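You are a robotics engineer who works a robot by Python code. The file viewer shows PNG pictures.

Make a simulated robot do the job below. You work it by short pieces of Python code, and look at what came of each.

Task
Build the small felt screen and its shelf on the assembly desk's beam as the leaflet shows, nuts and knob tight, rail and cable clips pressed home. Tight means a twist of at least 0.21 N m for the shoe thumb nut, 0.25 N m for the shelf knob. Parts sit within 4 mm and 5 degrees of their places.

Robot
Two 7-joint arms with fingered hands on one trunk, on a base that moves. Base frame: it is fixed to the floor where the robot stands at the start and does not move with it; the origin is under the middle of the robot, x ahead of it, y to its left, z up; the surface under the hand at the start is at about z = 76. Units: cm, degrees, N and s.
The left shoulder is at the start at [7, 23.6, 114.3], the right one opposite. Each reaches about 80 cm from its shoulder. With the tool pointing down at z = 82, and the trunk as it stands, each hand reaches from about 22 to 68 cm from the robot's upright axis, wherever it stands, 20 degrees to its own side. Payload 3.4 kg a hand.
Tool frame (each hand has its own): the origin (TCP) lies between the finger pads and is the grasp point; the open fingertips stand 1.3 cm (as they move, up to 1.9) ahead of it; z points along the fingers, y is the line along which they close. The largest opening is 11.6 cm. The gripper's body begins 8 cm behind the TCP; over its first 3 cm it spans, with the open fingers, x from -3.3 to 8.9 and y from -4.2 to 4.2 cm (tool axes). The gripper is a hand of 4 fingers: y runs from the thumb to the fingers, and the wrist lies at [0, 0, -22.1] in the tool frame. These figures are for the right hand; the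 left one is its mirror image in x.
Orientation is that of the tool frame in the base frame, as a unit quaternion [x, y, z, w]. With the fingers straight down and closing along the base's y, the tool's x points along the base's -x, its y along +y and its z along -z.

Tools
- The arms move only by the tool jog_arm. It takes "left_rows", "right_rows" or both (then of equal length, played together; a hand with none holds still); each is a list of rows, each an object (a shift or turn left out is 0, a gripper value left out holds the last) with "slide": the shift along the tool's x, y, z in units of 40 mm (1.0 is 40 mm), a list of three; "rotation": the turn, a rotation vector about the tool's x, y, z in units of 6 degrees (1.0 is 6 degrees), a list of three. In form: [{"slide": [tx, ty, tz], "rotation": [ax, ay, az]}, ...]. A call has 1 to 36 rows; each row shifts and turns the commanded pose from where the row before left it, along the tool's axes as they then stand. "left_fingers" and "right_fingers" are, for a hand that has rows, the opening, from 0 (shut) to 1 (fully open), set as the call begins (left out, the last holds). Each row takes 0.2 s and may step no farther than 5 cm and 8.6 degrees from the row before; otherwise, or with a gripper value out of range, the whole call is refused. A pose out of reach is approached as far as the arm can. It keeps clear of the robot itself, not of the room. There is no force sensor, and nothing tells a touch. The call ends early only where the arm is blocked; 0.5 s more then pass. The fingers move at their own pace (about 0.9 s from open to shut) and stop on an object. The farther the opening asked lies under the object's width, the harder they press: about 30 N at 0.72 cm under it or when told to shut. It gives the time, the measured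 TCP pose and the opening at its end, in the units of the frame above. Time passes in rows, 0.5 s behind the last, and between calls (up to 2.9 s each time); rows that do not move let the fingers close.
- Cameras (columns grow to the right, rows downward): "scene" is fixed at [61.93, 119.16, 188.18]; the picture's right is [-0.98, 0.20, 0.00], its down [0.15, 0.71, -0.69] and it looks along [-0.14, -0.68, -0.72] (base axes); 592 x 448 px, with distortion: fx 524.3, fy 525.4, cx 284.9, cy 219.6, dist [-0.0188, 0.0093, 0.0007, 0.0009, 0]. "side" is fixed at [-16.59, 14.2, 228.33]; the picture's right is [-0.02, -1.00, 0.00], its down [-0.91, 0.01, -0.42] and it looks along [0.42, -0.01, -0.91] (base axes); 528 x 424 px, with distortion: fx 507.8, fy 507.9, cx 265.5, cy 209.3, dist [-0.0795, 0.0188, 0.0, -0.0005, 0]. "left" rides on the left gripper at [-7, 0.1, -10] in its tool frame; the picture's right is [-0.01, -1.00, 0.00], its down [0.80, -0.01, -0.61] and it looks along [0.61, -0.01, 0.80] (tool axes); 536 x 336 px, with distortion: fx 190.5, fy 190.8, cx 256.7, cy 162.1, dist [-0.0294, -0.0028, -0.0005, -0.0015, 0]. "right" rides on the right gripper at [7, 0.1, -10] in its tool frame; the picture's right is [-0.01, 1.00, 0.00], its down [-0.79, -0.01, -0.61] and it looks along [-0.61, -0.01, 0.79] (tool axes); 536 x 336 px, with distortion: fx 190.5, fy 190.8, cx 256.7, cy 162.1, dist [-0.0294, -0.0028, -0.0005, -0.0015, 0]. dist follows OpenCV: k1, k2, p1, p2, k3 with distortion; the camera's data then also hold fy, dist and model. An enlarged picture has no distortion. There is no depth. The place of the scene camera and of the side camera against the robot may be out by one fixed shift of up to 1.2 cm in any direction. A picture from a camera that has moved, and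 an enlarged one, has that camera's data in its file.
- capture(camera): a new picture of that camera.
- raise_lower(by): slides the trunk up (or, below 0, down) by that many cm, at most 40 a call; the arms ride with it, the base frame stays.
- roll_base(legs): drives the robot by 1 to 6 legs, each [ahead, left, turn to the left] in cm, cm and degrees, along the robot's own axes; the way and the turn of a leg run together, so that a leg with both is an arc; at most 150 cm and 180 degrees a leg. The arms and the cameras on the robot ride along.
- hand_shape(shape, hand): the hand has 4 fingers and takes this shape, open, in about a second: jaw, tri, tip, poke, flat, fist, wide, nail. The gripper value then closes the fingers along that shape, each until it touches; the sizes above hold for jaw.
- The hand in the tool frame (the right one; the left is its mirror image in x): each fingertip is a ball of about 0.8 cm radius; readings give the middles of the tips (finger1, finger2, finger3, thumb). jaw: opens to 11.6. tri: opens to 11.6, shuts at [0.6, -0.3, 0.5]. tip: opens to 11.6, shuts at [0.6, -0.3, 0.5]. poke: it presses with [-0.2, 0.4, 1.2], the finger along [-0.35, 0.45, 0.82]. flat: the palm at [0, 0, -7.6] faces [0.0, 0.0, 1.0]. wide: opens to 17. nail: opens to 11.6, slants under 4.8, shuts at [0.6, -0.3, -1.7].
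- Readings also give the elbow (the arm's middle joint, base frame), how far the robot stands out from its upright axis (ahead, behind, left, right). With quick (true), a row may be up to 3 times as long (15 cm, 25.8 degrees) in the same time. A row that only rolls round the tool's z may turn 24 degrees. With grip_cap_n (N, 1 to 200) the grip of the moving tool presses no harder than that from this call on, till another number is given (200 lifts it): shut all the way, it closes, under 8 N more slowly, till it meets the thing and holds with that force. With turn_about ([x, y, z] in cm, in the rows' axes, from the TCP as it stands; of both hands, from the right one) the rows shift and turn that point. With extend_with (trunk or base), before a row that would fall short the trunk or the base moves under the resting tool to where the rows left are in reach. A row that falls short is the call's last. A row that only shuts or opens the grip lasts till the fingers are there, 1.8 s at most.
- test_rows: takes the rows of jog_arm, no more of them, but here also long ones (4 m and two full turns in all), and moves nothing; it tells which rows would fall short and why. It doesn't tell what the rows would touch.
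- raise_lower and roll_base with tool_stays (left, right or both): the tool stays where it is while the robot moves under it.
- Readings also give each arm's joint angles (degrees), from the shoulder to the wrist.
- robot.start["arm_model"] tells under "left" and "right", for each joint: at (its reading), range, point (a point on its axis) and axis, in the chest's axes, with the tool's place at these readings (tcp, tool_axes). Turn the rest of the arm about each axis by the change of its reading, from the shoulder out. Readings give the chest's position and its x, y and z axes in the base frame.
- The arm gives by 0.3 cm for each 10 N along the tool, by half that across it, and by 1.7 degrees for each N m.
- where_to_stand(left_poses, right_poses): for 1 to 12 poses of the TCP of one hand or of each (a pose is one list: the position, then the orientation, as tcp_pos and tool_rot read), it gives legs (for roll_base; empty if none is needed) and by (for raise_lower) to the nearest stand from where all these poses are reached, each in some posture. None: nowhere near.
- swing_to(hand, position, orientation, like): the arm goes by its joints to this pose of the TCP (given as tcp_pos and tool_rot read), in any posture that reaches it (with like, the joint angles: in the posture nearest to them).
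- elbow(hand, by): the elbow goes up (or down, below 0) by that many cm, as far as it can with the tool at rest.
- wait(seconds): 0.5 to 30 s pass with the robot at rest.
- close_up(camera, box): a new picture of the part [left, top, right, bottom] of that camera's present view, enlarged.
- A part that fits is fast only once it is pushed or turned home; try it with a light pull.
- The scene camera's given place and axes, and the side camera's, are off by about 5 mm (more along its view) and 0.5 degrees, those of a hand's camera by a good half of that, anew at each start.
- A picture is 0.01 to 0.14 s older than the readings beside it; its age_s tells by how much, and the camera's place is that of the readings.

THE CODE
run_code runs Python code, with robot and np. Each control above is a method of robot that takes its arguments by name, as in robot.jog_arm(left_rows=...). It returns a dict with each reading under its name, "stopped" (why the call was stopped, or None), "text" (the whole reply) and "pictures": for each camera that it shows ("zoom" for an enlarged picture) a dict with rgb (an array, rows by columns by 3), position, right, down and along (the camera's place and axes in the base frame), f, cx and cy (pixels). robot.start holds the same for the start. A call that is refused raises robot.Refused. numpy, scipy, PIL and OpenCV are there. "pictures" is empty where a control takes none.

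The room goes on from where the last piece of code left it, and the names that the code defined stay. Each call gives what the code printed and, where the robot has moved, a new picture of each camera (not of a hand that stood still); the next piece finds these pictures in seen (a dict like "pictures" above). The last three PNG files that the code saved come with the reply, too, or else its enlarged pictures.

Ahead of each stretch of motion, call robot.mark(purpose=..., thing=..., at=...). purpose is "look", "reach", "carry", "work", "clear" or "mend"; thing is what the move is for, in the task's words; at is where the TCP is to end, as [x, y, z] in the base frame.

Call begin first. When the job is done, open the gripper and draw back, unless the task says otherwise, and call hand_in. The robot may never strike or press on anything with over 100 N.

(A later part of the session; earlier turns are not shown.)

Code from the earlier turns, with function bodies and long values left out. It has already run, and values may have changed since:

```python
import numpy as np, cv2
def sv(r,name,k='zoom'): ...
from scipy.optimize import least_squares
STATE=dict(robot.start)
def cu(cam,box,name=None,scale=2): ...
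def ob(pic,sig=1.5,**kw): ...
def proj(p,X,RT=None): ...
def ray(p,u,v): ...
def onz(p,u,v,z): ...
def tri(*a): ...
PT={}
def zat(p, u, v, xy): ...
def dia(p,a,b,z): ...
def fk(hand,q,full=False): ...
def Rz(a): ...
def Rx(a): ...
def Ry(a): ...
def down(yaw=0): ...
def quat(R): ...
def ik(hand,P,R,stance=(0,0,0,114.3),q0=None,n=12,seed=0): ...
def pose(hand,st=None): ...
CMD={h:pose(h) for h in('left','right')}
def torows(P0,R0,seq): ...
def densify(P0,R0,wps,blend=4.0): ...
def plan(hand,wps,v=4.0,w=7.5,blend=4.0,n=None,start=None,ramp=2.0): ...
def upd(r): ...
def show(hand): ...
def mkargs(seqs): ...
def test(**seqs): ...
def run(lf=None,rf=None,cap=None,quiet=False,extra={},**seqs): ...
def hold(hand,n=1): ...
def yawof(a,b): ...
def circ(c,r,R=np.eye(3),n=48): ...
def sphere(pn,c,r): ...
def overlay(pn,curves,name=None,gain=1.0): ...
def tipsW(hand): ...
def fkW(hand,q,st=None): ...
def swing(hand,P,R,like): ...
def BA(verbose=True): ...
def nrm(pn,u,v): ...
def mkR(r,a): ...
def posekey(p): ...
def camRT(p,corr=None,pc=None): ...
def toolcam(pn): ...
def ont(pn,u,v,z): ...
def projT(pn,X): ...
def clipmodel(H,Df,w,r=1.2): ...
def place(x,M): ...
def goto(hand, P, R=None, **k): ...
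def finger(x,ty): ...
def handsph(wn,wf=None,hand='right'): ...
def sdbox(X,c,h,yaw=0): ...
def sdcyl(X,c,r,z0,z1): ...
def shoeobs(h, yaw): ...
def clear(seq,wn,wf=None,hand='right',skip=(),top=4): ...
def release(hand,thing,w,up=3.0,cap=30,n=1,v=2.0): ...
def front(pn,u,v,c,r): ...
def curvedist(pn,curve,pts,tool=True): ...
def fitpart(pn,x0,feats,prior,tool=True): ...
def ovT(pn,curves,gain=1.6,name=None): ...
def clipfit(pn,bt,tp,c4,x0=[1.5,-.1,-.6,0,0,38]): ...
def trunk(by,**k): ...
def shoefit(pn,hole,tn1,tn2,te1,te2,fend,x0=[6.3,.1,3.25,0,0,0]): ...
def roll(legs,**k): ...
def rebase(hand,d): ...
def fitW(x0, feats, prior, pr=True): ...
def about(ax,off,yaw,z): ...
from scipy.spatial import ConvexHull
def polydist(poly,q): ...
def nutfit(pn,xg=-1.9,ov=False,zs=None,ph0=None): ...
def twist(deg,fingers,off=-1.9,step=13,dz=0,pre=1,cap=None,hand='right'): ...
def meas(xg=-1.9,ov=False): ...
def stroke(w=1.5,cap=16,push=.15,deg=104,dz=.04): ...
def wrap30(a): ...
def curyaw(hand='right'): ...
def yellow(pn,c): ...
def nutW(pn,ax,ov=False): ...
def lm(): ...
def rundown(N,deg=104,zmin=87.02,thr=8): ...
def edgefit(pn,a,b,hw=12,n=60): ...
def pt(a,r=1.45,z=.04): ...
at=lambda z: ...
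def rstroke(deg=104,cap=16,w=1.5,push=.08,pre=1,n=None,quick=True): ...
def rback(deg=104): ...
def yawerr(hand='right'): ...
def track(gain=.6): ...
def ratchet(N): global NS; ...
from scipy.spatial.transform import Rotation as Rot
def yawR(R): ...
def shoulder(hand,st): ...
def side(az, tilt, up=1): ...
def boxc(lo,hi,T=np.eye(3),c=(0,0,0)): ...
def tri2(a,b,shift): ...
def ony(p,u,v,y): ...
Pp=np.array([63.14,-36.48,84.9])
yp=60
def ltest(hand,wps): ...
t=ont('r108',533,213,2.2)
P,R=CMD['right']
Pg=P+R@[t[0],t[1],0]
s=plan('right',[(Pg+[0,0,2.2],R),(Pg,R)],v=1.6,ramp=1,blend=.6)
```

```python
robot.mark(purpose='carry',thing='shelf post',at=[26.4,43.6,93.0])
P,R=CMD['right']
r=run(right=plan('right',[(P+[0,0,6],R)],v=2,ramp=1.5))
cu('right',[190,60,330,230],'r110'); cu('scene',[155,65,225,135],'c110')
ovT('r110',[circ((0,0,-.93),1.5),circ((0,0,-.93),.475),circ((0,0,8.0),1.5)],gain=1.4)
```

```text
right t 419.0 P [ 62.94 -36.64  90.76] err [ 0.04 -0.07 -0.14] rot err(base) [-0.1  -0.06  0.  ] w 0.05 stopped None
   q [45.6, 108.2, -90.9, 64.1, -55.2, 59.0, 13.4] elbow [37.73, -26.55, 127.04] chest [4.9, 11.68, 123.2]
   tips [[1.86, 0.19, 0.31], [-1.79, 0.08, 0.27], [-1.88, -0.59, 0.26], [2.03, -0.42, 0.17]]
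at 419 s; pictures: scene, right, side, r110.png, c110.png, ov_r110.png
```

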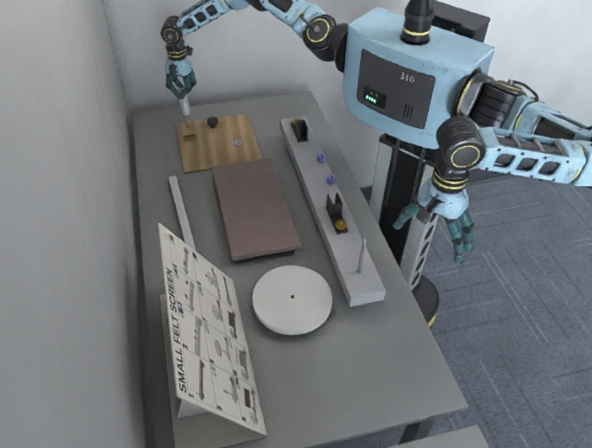

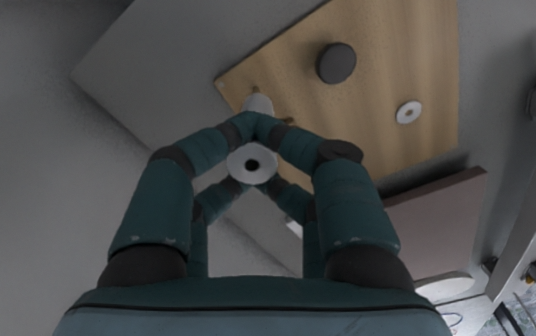

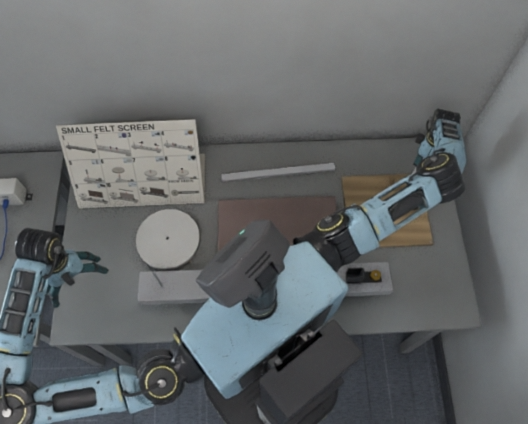

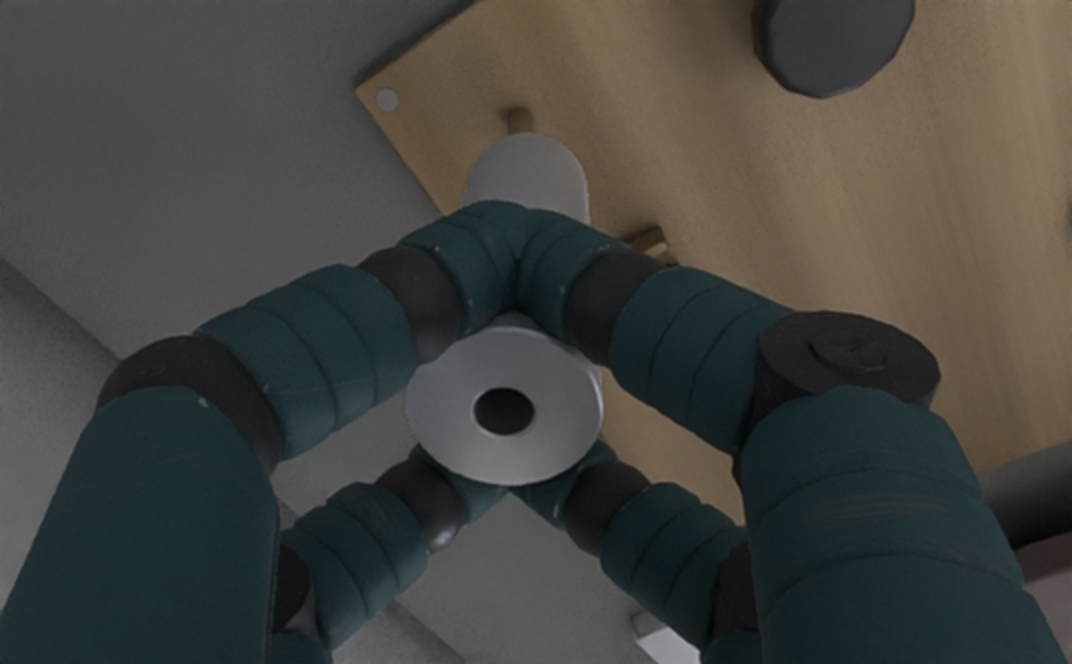

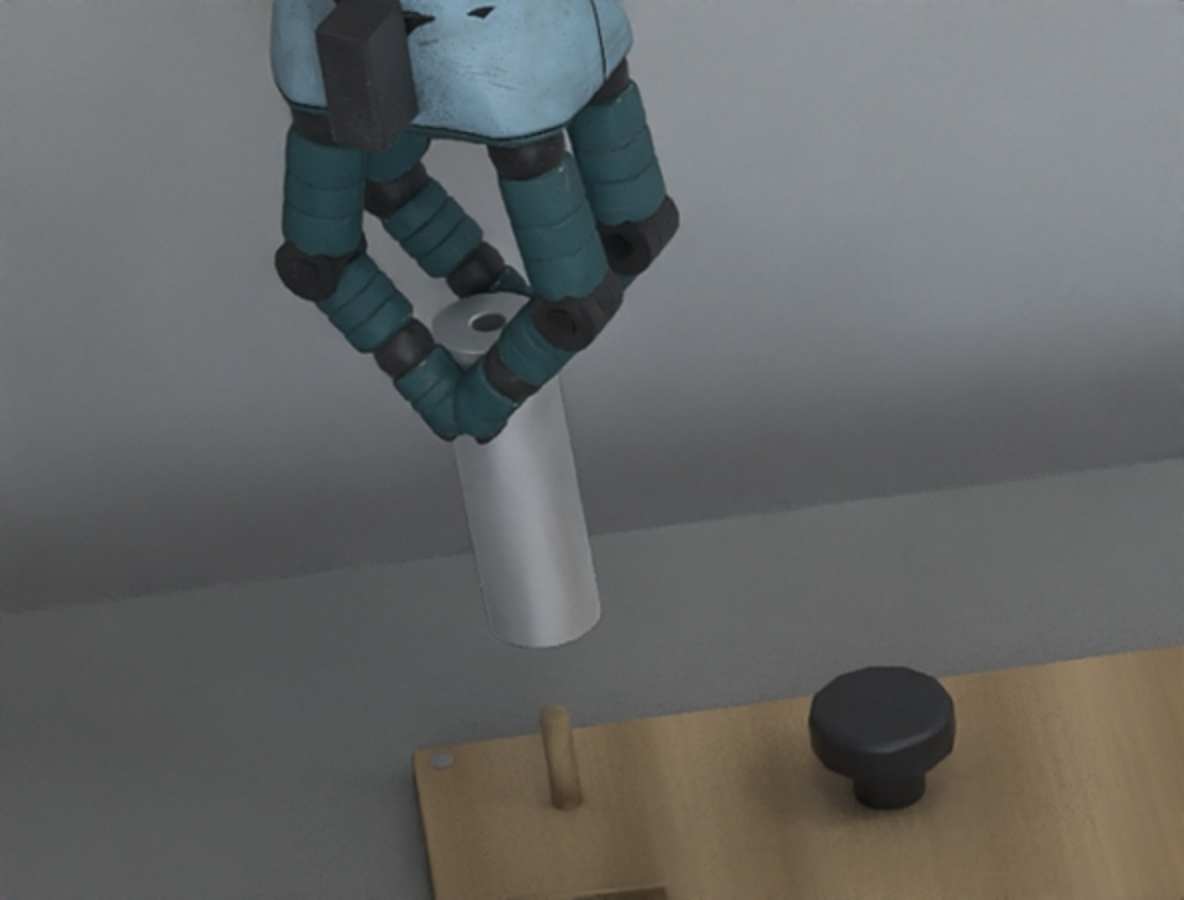

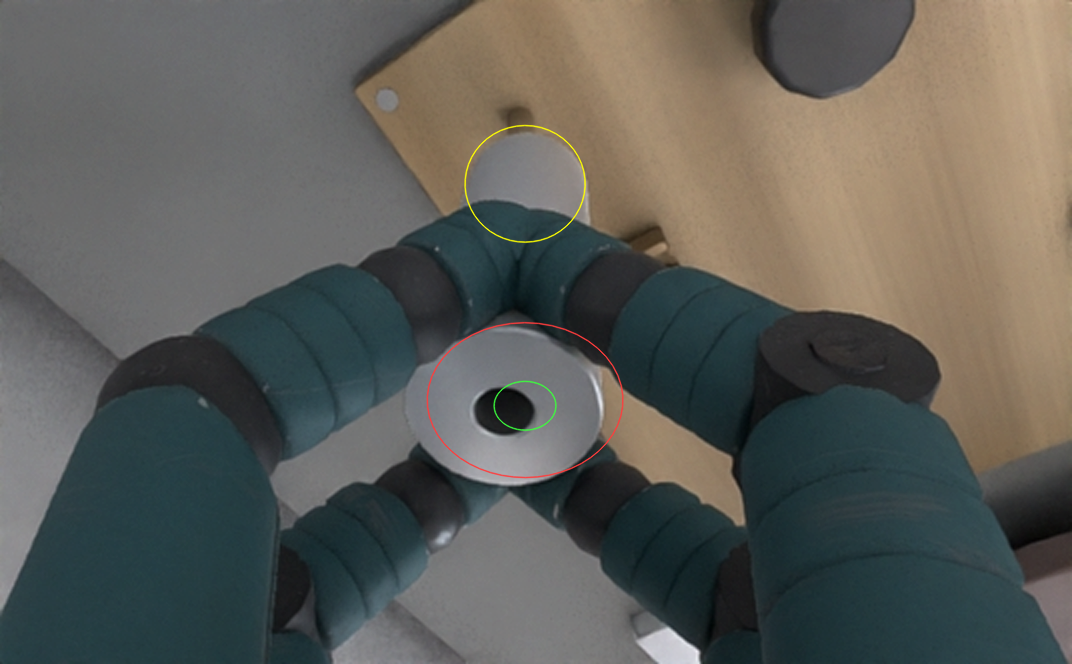

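```python
D0=np.array([43.3,44.07,79.3]); AZ=-70
def dirv(az): return np.array([np.cos(np.radians(az)),np.sin(np.radians(az)),0])
Pl=D0-dirv(AZ)*17+[0,0,9]; Rl=side(AZ,35,-1)
sl=plan('left',[(np.array([28,62,104.]),side(-60,60,-1)),(Pl,Rl)],v=3,w=6,blend=8)
Pg=D0-dirv(AZ)*8.3
ROD=np.array([26.4,43.6,97.35])
more=[(Pg,side(AZ,30,-1)),(Pg+[0,0,4],side(AZ,10,-1)),(Pg+[0,0,20],side(AZ,-5,-1)),(ROD-dirv(AZ)*8.3+[0,0,3],side(AZ,-15,-1)),(ROD-dirv(AZ)*8.3+[0,0,-4],side(AZ,-15,-1))]
ltest('left',sl+more)
st=(4.8,11.8,37.5,123)
q=STATE['left_joint angles']
for P,R in [sl[-1]]+more:
    e,m,q=ik('left',P,R,st,q0=q,n=1); print(P.round(1),'e %.2f m %.0f'%(e,m),q.round(0), 'elbow',(Rz(st[2])@fk('left',q,True)[2][3]+[st[0],st[1],st[3]]).round(0))
sr=plan('right',[(np.array([64,-25,98.]),down(80)),(np.array([63,8,108.]),down(140)),(np.array([45,38,110.5]),down(185)),(np.array([26.4,43.6,110.5]),down(205))],v=4.8,w=7.5,blend=12,ramp=3)
print(len(sr),len(sl)); test(right=sr,left=sl);
```

```text
left hand would fall short: row 13, 14, 15, 16, 17 (row 13: the arm is stretched; short by 0.7 cm and 1.0 degrees; another posture of the arm reaches the last pose; with extend_with the robot looks for a place from which the rows are in reach)
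left fingertips at the last pose, as now bent (base frame): [[26.1, 50.0, 87.1], [22.5, 48.7, 87.1], [21.3, 51.9, 99.9], [24.9, 53.2, 99.9]]
[37.5 60.  88.3] e 1.23 m 9 [  68.   18.  -88.   11.  -41.   94. -122.] elbow [ 12.  54. 113.]
[40.5 51.9 79.3] e 2.66 m 9 [  58.   10.  -91.   11.  -34.   83. -126.] elbow [ 13.  51. 108.]
[40.5 51.9 83.3] e 4.83 m 9 [  55.   13.  -85.   11.  -23.   95. -127.] elbow [ 12.  51. 108.]
[40.5 51.9 99.3] e 0.78 m 6 [  63.   13.  -78.   11.  -15.  109. -115.] elbow [ 13.  52. 111.]
[ 23.6  51.4 100.4] e 0.00 m 15 [  36.   53.  -62.   69.  -11.  100. -114.] elbow [ -7.  58. 109.]
[23.6 51.4 93.4] e 0.00 m 7 [  38.   42.  -68.   49.  -14.  108. -123.] elbow [ -3.  56. 106.]
25 14
left hand would fall short: row 13, 14 (row 13: the arm is stretched; short by 0.7 cm and 1.0 degrees; the last pose is in reach with the trunk moved by -5.0 cm; with extend_with the robot looks for a place from which the rows are in reach)
left fingertips at the last pose, as now bent (base frame): [[38.1, 63.9, 82.6], [34.5, 62.6, 82.6], [37.1, 55.5, 93.4], [40.7, 56.8, 93.4]]
right fingertips at the last pose, as now bent (base frame): [[28.2, 44.2, 110.0], [24.8, 42.7, 110.1], [24.5, 43.4, 110.0], [28.1, 44.8, 110.1]]
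at 419 s; pictures: scene, side
```

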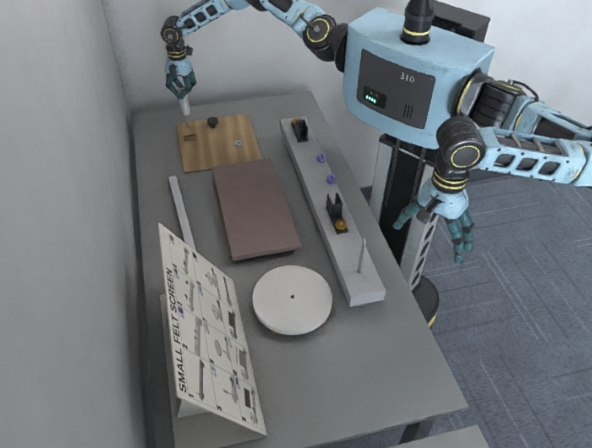

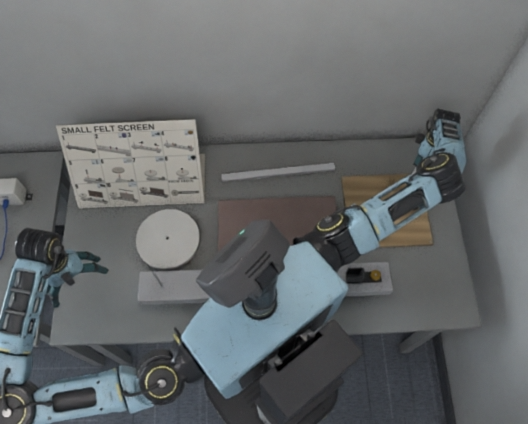

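```python
def chk(hand,poses,st,q):
    out=[]
    for P,R in poses:
        e,m,q=ik(hand,P,R,st,q0=q,n=1); el=(Rz(st[2])@fk(hand,q,True)[2][3]+[st[0],st[1],st[3]])
        print('   ',np.round(P,1),'e %.2f m %.0f'%(e,m),q.round(0),'elbow',el.round(0))
for st in [(5,24,30,115),(6,22,30,116),(6,24,35,116)]:
    print(st,shoulder('right',st).round(1),shoulder('left',st).round(1))
    chk('left',[(Pl,Rl)]+more[:3]+[(ROD-dirv(-55)*8.3+[0,0,3],side(-55,-15,-1)),(ROD-dirv(-55)*8.3+[0,0,-4],side(-55,-15,-1))],st,STATE['left_joint angles'])
    chk('right',[((54.3,-35.3,79.3),down(60)),((47,-23.9,78),down(60)),((26.4,43.6,105),down(200)),((26.4,43.6,98),down(200))],st,[85,48,-97,111,-97,80,0])
    chk('right',[((26.4,43.6,110.5),down(200))],st[:3]+(123,),[85,48,-97,111,-97,80,0])
```

```text
(5, 24, 30, 115) [ 22.6   7.1 115. ] [ -1.   47.9 115. ]
    [37.5 60.  88.3] e 0.00 m 47 [ 61.  57. -75.  87. -49.  68. -87.] elbow [  2.  74. 107.]
    [40.5 51.9 79.3] e 0.00 m 55 [ 46.  42. -70.  80. -55.  60. -92.] elbow [  5.  70. 100.]
    [40.5 51.9 83.3] e 0.00 m 44 [  37.   38.  -58.   71.  -41.   71. -105.] elbow [ 5. 69. 98.]
    [40.5 51.9 99.3] e 0.00 m 46 [ 39.  45. -50.  88. -27.  69. -94.] elbow [  3.  71. 100.]
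    [ 21.6  50.4 100.4] e 0.00 m 16 [   5.   94.  -54.  128.   18.   64. -148.] elbow [-13.  73. 115.]
    [21.6 50.4 93.4] e 0.00 m 28 [ -16.   77.  -35.  116.    3.   65. -143.] elbow [-14.  71. 107.]
    [ 54.3 -35.3  79.3] e 0.00 m 43 [  47.  101. -104.   51.  -42.   57.   -7.] elbow [ 34. -18. 116.]
    [ 47.  -23.9  78. ] e 0.00 m 27 [ 26. 120. -93.  98. -51.  32.  15.] elbow [ 31. -17. 125.]
    [ 26.4  43.6 105. ] e 0.00 m 25 [113.   7. -85. 108. -66.  90.  22.] elbow [ 45.  19. 126.]
    [26.4 43.6 98. ] e 0.00 m 29 [114.   6. -97. 112. -69.  77.  22.] elbow [ 45.  20. 126.]
    [ 26.4  43.6 110.5] e 0.00 m 29 [113.   7. -89. 110. -68.  86.  22.] elbow [ 45.  19. 134.]
(6, 22, 30, 116) [ 23.6   5.1 116. ] [  0.   45.9 116. ]
    [37.5 60.  88.3] e 0.00 m 47 [ 65.  59. -82.  84. -44.  68. -93.] elbow [  2.  73. 109.]
    [40.5 51.9 79.3] e 0.00 m 54 [ 46.  44. -72.  77. -52.  61. -97.] elbow [  6.  69. 102.]
    [40.5 51.9 83.3] e 0.00 m 41 [  38.   39.  -59.   68.  -39.   74. -108.] elbow [ 5. 67. 99.]
    [40.5 51.9 99.3] e 0.00 m 42 [ 39.  47. -50.  86. -25.  73. -97.] elbow [  3.  69. 101.]
    [ 21.6  50.4 100.4] e 0.00 m 20 [  -1.   95.  -49.  124.   18.   69. -149.] elbow [-12.  71. 116.]
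    [21.6 50.4 93.4] e 0.00 m 30 [ -19.   77.  -32.  112.    3.   70. -142.] elbow [-13.  69. 108.]
    [ 54.3 -35.3  79.3] e 0.00 m 42 [  51.  105. -105.   60.  -48.   53.   -1.] elbow [ 34. -20. 118.]
    [ 47.  -23.9  78. ] e 0.00 m 27 [ 27. 120. -94. 103. -58.  29.  22.] elbow [ 31. -19. 126.]
    [ 26.4  43.6 105. ] e 0.00 m 25 [113.   2. -87. 104. -67.  89.  22.] elbow [ 45.  19. 127.]
    [26.4 43.6 98. ] e 0.00 m 24 [111.   1. -97. 107. -71.  78.  23.] elbow [ 45.  20. 126.]
    [ 26.4  43.6 110.5] e 0.00 m 25 [114.   2. -90. 105. -67.  85.  21.] elbow [ 44.  19. 134.]
(6, 24, 35, 116) [ 25.    8.7 116. ] [ -2.1  47.3 116. ]
    [37.5 60.  88.3] e 0.00 m 48 [ 67.  50. -85.  83. -46.  67. -91.] elbow [  2.  74. 109.]
    [40.5 51.9 79.3] e 0.00 m 54 [ 49.  35. -75.  74. -54.  61. -95.] elbow [  5.  69. 101.]
    [40.5 51.9 83.3] e 0.00 m 42 [  42.   32.  -63.   65.  -41.   73. -107.] elbow [ 5. 67. 98.]
    [40.5 51.9 99.3] e 0.00 m 44 [ 43.  39. -56.  83. -28.  71. -95.] elbow [  3.  70. 101.]
    [ 21.6  50.4 100.4] e 0.00 m 19 [ -22.   80.  -20.  125.    2.   61. -132.] elbow [-17.  69. 110.]
    [21.6 50.4 93.4] e 0.00 m 31 [ -19.   63.  -25.  113.  -15.   67. -126.] elbow [-17.  66. 102.]
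    [ 54.3 -35.3  79.3] e 0.00 m 35 [  34.  102. -112.   50.  -15.   52.  -20.] elbow [ 38. -15. 118.]
    [ 47.  -23.9  78. ] e 0.00 m 27 [  8. 120. -95.  98. -10.  22. -18.] elbow [ 38. -13. 127.]
    [ 26.4  43.6 105. ] e 7.92 m 0 [-63. 147.  90. 129. -64.  78.  21.] elbow [ 50.  11. 127.]
    [26.4 43.6 98. ] e 8.33 m 0 [-66. 147.  81. 133. -73.  70.  22.] elbow [ 51.  11. 126.]
    [ 26.4  43.6 110.5] e 0.00 m 28 [111.  11. -88. 114. -68.  87.  28.] elbow [ 47.  21. 133.]
at 419 s; pictures: none, as the robot has not moved
```

```python
r=roll([[5.8,8.4,-7.5]],tool_stays='left')
CMD['right']=pose('right'); CMD['left']=pose('left')
cu('right',[190,60,330,230],'r111')
sl=plan('left',[(np.array([28,63,104.]),side(-60,60,-1)),(Pl,Rl)],v=3,w=6,blend=8)
sr=plan('right',[(np.array([58,-22,99.]),down(75)),(np.array([57,10,108.]),down(135)),(np.array([43,38,110.5]),down(180)),(np.array([26.4,43.6,110.5]),down(200))],v=4.8,w=7.5,blend=12,ramp=3)
print(len(sr),len(sl)); test(right=sr,left=sl);
```

```text
base [ 4.73 11.87 37.5 ] -> [ 4.59 21.79 30.2 ] None
left t 421.8 P [ 19.41  58.14 112.96] err [ 0.21 -0.27  0.05] rot err(base) [ 0.11  0.04 -0.  ] w 11.61 stopped None
   q [116.6, 76.2, -89.8, 137.5, -66.2, 102.7, -18.7] elbow [-6.71, 72.4, 127.37] chest [5.07, 21.98, 123.23]
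   tips [[-1.88, 6.59, 0.55], [1.87, 6.6, 0.47], [1.92, -6.6, 0.44], [-1.81, -6.57, 0.54]]
right t 421.8 P [ 56.41 -33.55  90.85] err [ 0.28  0.1  -0.05] rot err(base) [-0.1  -0.05 -0.08] w 0.0 stopped None
   q [45.6, 108.1, -90.8, 64.0, -55.2, 59.0, 13.4] elbow [32.36, -20.33, 127.19] chest [5.07, 21.98, 123.23]
   tips [[1.9, 0.27, 0.27], [-1.93, -0.01, 0.14], [-1.87, -0.71, 0.38], [2.08, -0.38, 0.24]]
24 14
every row is in reach
left fingertips at the last pose, as now bent (base frame): [[38.0, 64.1, 82.5], [34.4, 62.9, 82.5], [37.0, 55.7, 93.4], [40.5, 57.0, 93.4]]
right fingertips at the last pose, as now bent (base frame): [[28.3, 44.1, 110.1], [24.7, 43.0, 110.3], [24.4, 43.7, 110.0], [28.3, 44.8, 110.2]]
at 422 s; pictures: scene, right, side, r111.png
```

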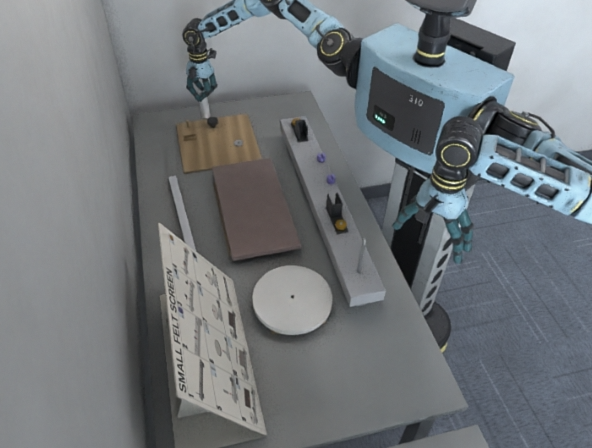

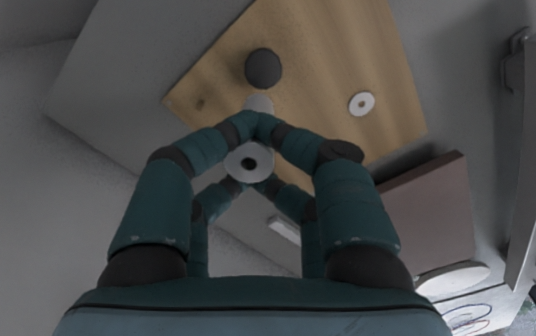

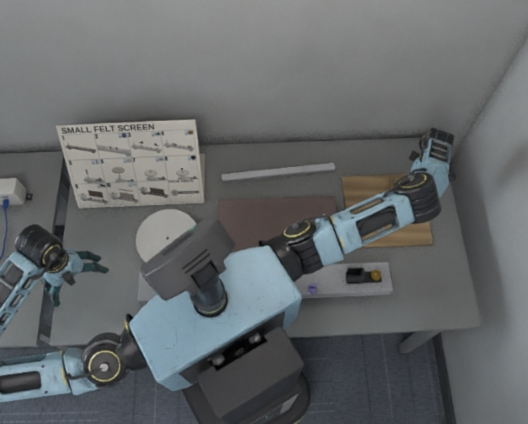

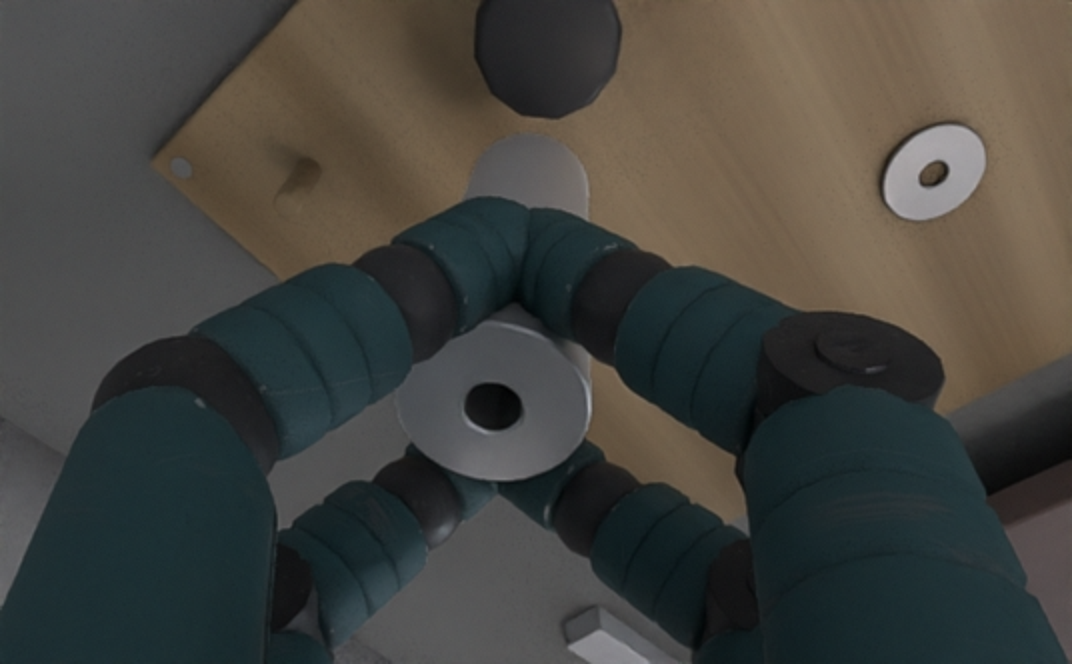

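```python
robot.mark(purpose='carry',thing='shelf post',at=[26.4,43.6,110.5])
r=run(right=sr,left=sl,lf=4/11.6)
cu('right',[190,50,330,220],'r112'); cu('scene',[330,170,410,285],'c112'); cu('side',[125,240,195,310],'s112')
```

```text
right t 427.6 P [ 26.39  43.91 110.61] err [-0.01  0.31  0.11] rot err(base) [-0.13  0.09 -0.08] w 0.0 stopped None
   q [99.6, 1.8, -79.6, 104.6, -78.0, 97.6, 24.5] elbow [45.04, 20.04, 128.03] chest [5.22, 22.28, 122.81]
   tips [[1.9, 0.27, 0.27], [-1.93, -0.01, 0.14], [-1.87, -0.71, 0.38], [2.08, -0.38, 0.24]]
left t 427.6 P [37.27 60.39 88.26] err [-0.22  0.35 -0.04] rot err(base) [-0.14 -0.11 -0.21] w 4.02 stopped None
   q [69.8, 51.4, -100.3, 73.5, -32.5, 63.1, -107.5] elbow [4.99, 71.82, 115.5] chest [5.22, 22.28, 122.81]
   tips [[-1.92, 2.85, 0.5], [1.88, 2.78, 0.48], [1.93, -2.76, 0.46], [-1.87, -2.76, 0.46]]
at 428 s; pictures: scene, right, left, side, r112.png, c112.png, s112.png
```

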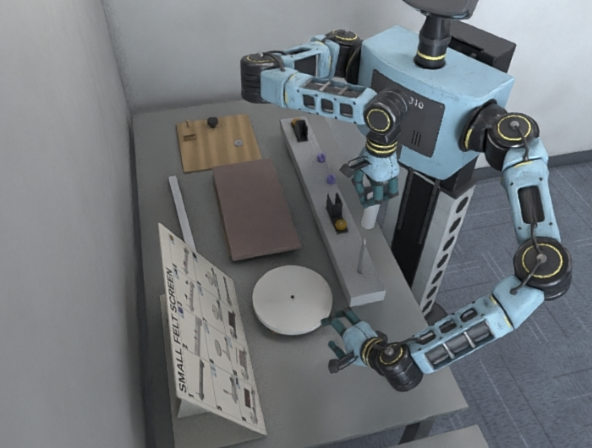

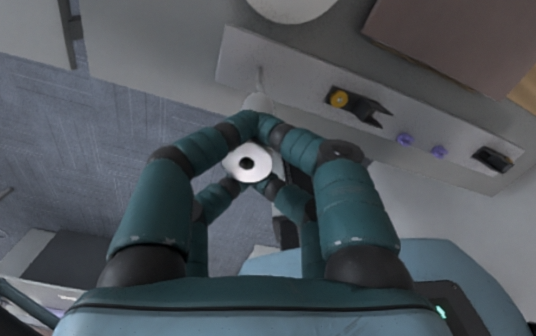

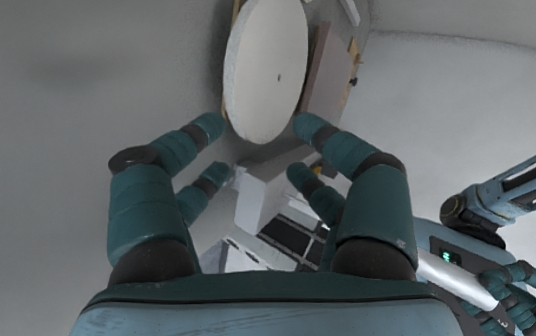

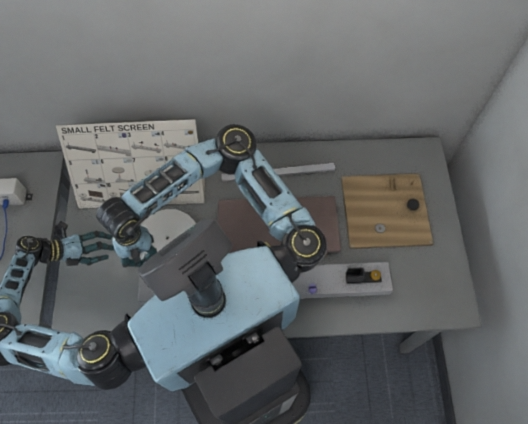

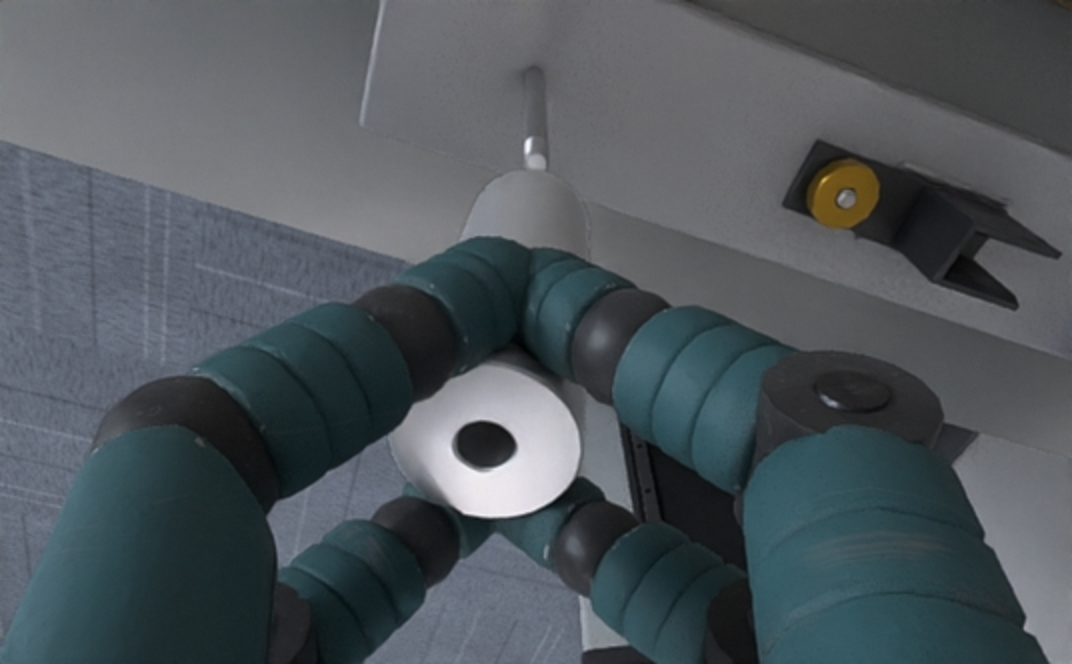

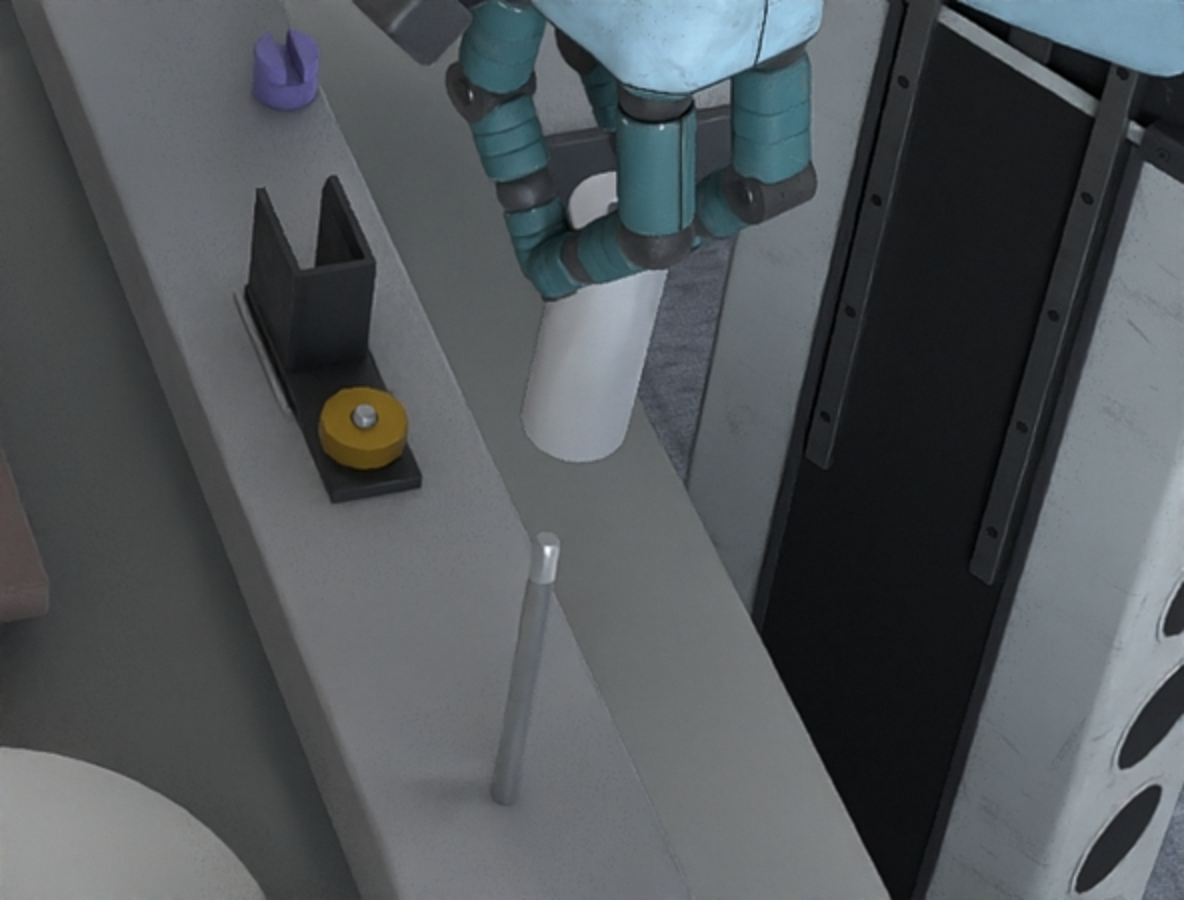

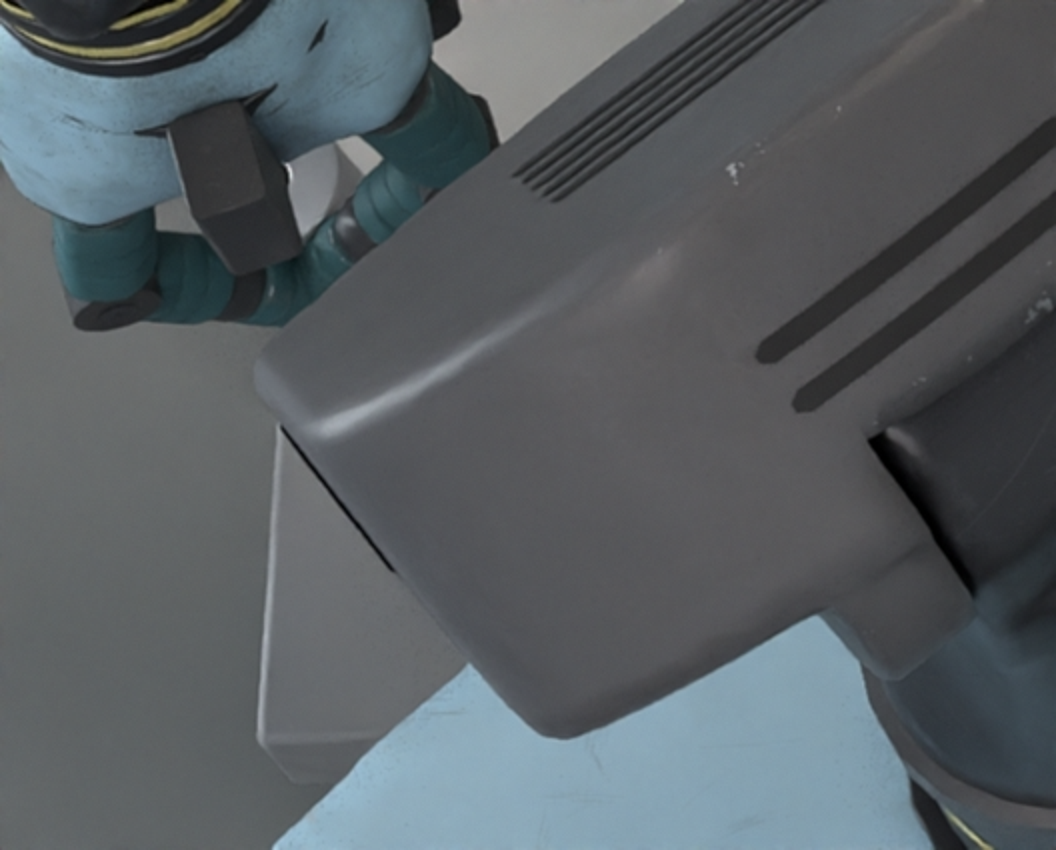

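```python
cu('right',[225,55,300,115],'r112b'); cu('scene',[345,195,390,255],'c112b'); cu('left',[400,225,536,336],'l112')
```

```text
at 428 s; pictures: r112b.png, c112b.png, l112.png
```

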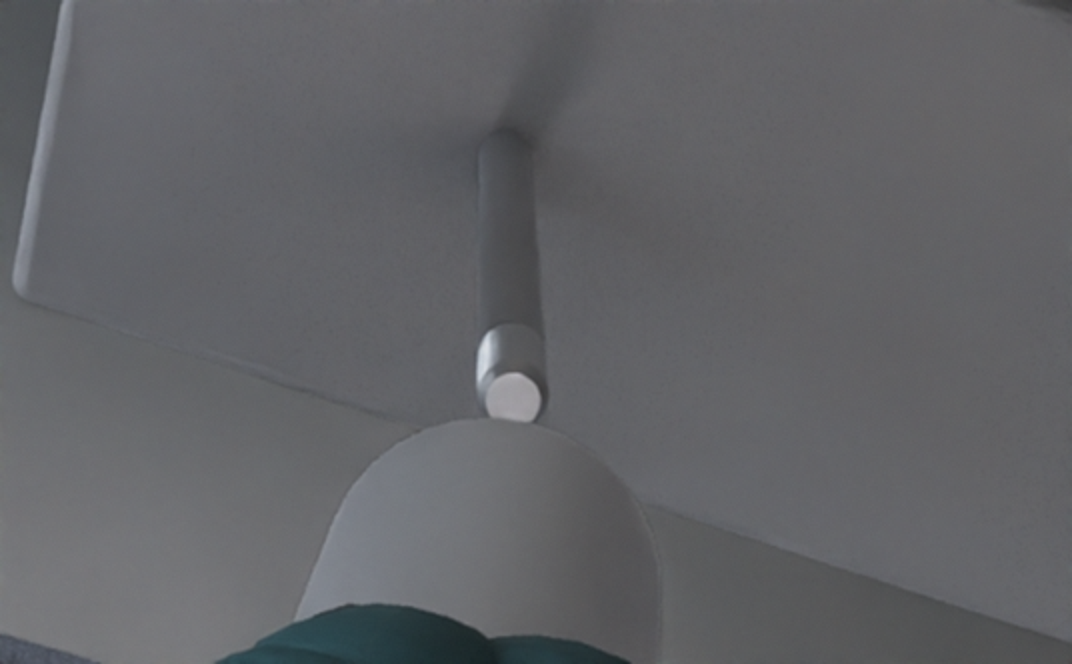

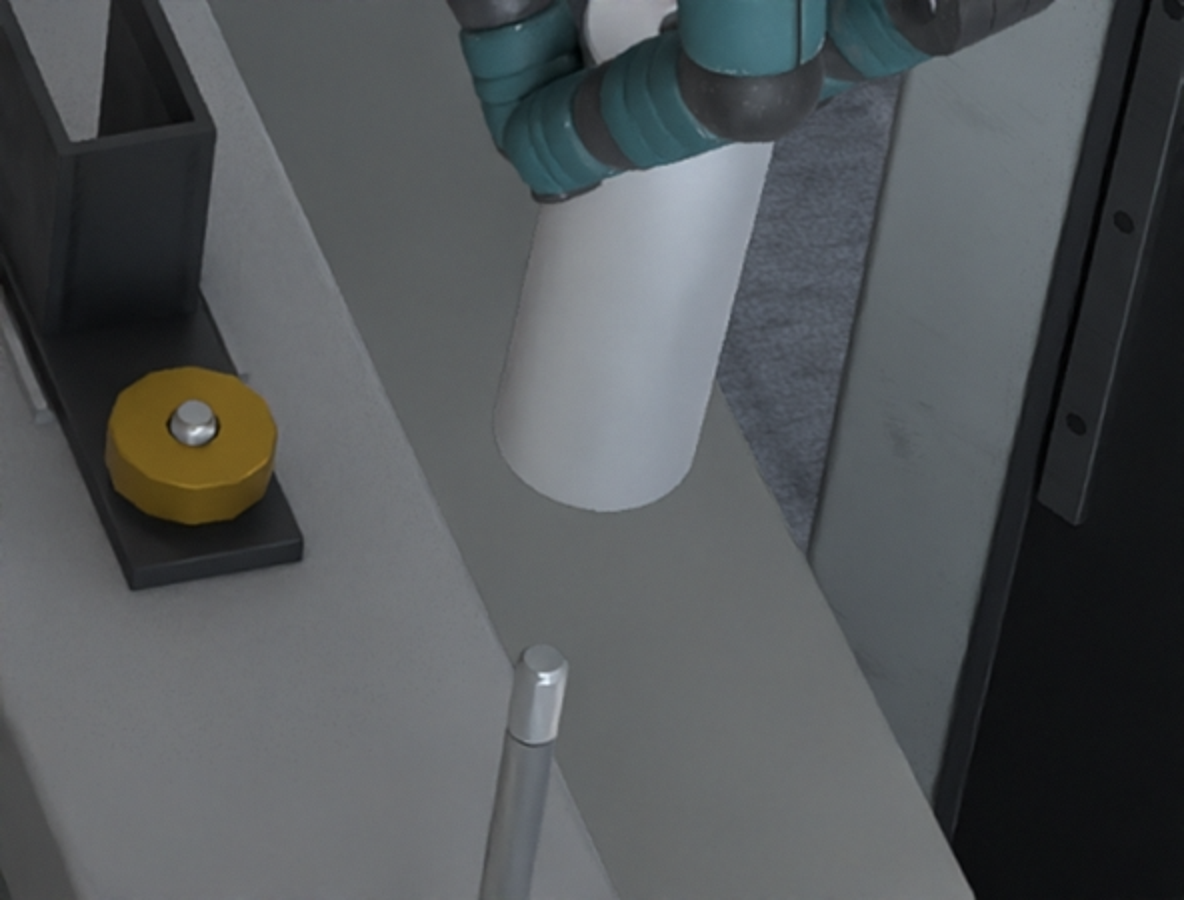

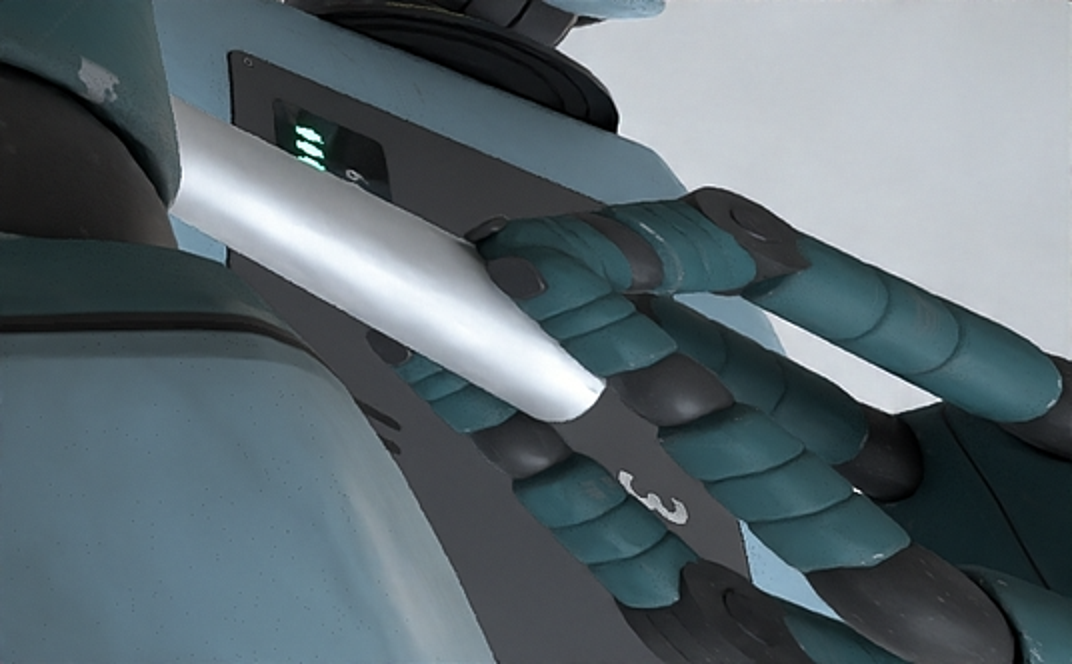

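```python
def cylhull(pn,b,a,L,r):
    R=mkR([1,0,0],a); uv=proj(pn,np.concatenate([circ(b,r,R,96),circ(b+np.array(a)*L,r,R,96)])); return uv[ConvexHull(uv).vertices]
def axis2(t): a=np.array([np.tan(np.radians(t[0])),np.tan(np.radians(t[1])),1.]); return a/np.linalg.norm(a)
def postfit(sil,tops,pts,x0):
    def f(x):
        b=x[:3]; a=axis2(x[3:5]); L,r=x[5:7]; out=[]
        for pn,q in sil.items(): out.append(polydist(cylhull(pn,b,a,L,r),np.array(q,float))/1.5)
        for pn,q in tops.items(): out.append(curvedist(pn,circ(b+a*L,r-.02,mkR([1,0,0],a),96),np.array(q,float),False)/1.5)
        for pn,q in pts.items(): out.append((proj(pn,b+a*L)-q)/1.5)
        out.append([(L-8.97)/.05,(r-1.5)/.02]); return np.concatenate(out)
    s=least_squares(f,x0); print(s.x.round(3),'sd',np.sqrt(np.diag(np.linalg.inv(s.jac.T@s.jac))).round(3),'\nres',s.fun.round(1)); return s.x
x=postfit({'r112b':[(298,615),(345,500),(385,452),(420,431),(470,418),(550,429),(610,468),(645,516),(661,575),(662,635)],
           'c112b':[(538,215),(518,310),(494,420),(505,462),(545,495),(605,512),(660,500),(690,470),(715,375),(770,155)]},
          {'r112':[(390,430),(581,445),(490,517),(420,495),(560,492)]},{'r112':(485,444)},[26.4,43.6,102.6,0,4,8.97,1.5])
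rt=tri(('r112b',513,398),('c112b',542,658)); print('rod',rt,proj('r112b',rt),proj('c112b',rt), PT['rod'])
print(onz('r112b',513,398,97.35),onz('c112b',542,658,97.35), tri(('r112b',506,152),('c112',505,794)))
P,R=pose('right'); print('post in tool',R.T@(x[:3]-P),R.T@axis2(x[3:5]))
```

```text
[ 26.26  43.7  102.5   -0.14   5.     9.11   1.51] sd [0.01 0.01 0.02 0.17 0.1  0.03 0.01] 
res [-0.8  0.1  0.4  0.2 -0.3 -0.9 -1.2 -0.5  0.1  1.4  1.   0.3  0.6  1.7  0.4  1.1  1.1  0.3 -0.6 -1.5 -0.8 -1.1  0.4  2.4 -0.7  0.  -0.2  2.8  0.4]
rod [26.39 43.47 97.17] [512.92 398.17] [541.87 658.03] [26.45 43.6  97.31]
[26.45 43.49 97.35] [26.46 43.62 97.35] [26.37 43.42 84.93]
post in tool [-0.17  0.14  8.11] [ 0.02 -0.08 -1.  ]
at 428 s; pictures: none, as the robot has not moved
```

```python
def alignrot(a,b=(0,0,1.)):
    a=np.array(a,float)/np.linalg.norm(a); c=np.cross(a,b); s=np.linalg.norm(c)
    return Rot.from_rotvec(c/max(s,1e-12)*np.arctan2(s,a@np.array(b))).as_matrix()
def rigid(hand,src,dst,D):
    # command that takes the held point src (as measured) to dst while turning by D
    P,R=pose(hand); Pc,Rc=CMD[hand]; Pn=np.array(dst)+D@(P-np.array(src)); return (Pn+(Pc-P),D@Rc)
tg=rigid('right',x[:3],rt+[0,0,.8],alignrot(axis2(x[3:5])))
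robot.mark(purpose='carry',thing='shelf post',at=[26.4,43.5,93.2])
r=run(right=plan('right',[tg],v=2,w=2,ramp=1.5))
cu('right',[190,50,330,220],'r113'); cu('right',[225,55,300,125],'r113b'); cu('scene',[340,205,395,278],'c113b')
```

```text
right t 429.8 P [ 26.61  42.75 105.85] err [ 0.06  0.09 -0.11] rot err(base) [-0.06  0.26 -0.05] w 0.0 stopped None
   q [95.2, 7.6, -84.3, 114.6, -86.2, 90.1, 27.5] elbow [46.96, 18.24, 125.48] chest [5.21, 22.28, 122.81]
   tips [[1.9, 0.27, 0.27], [-1.93, -0.01, 0.14], [-1.87, -0.71, 0.38], [2.08, -0.38, 0.24]]
at 430 s; pictures: scene, right, side, r113.png, r113b.png, c113b.png
```

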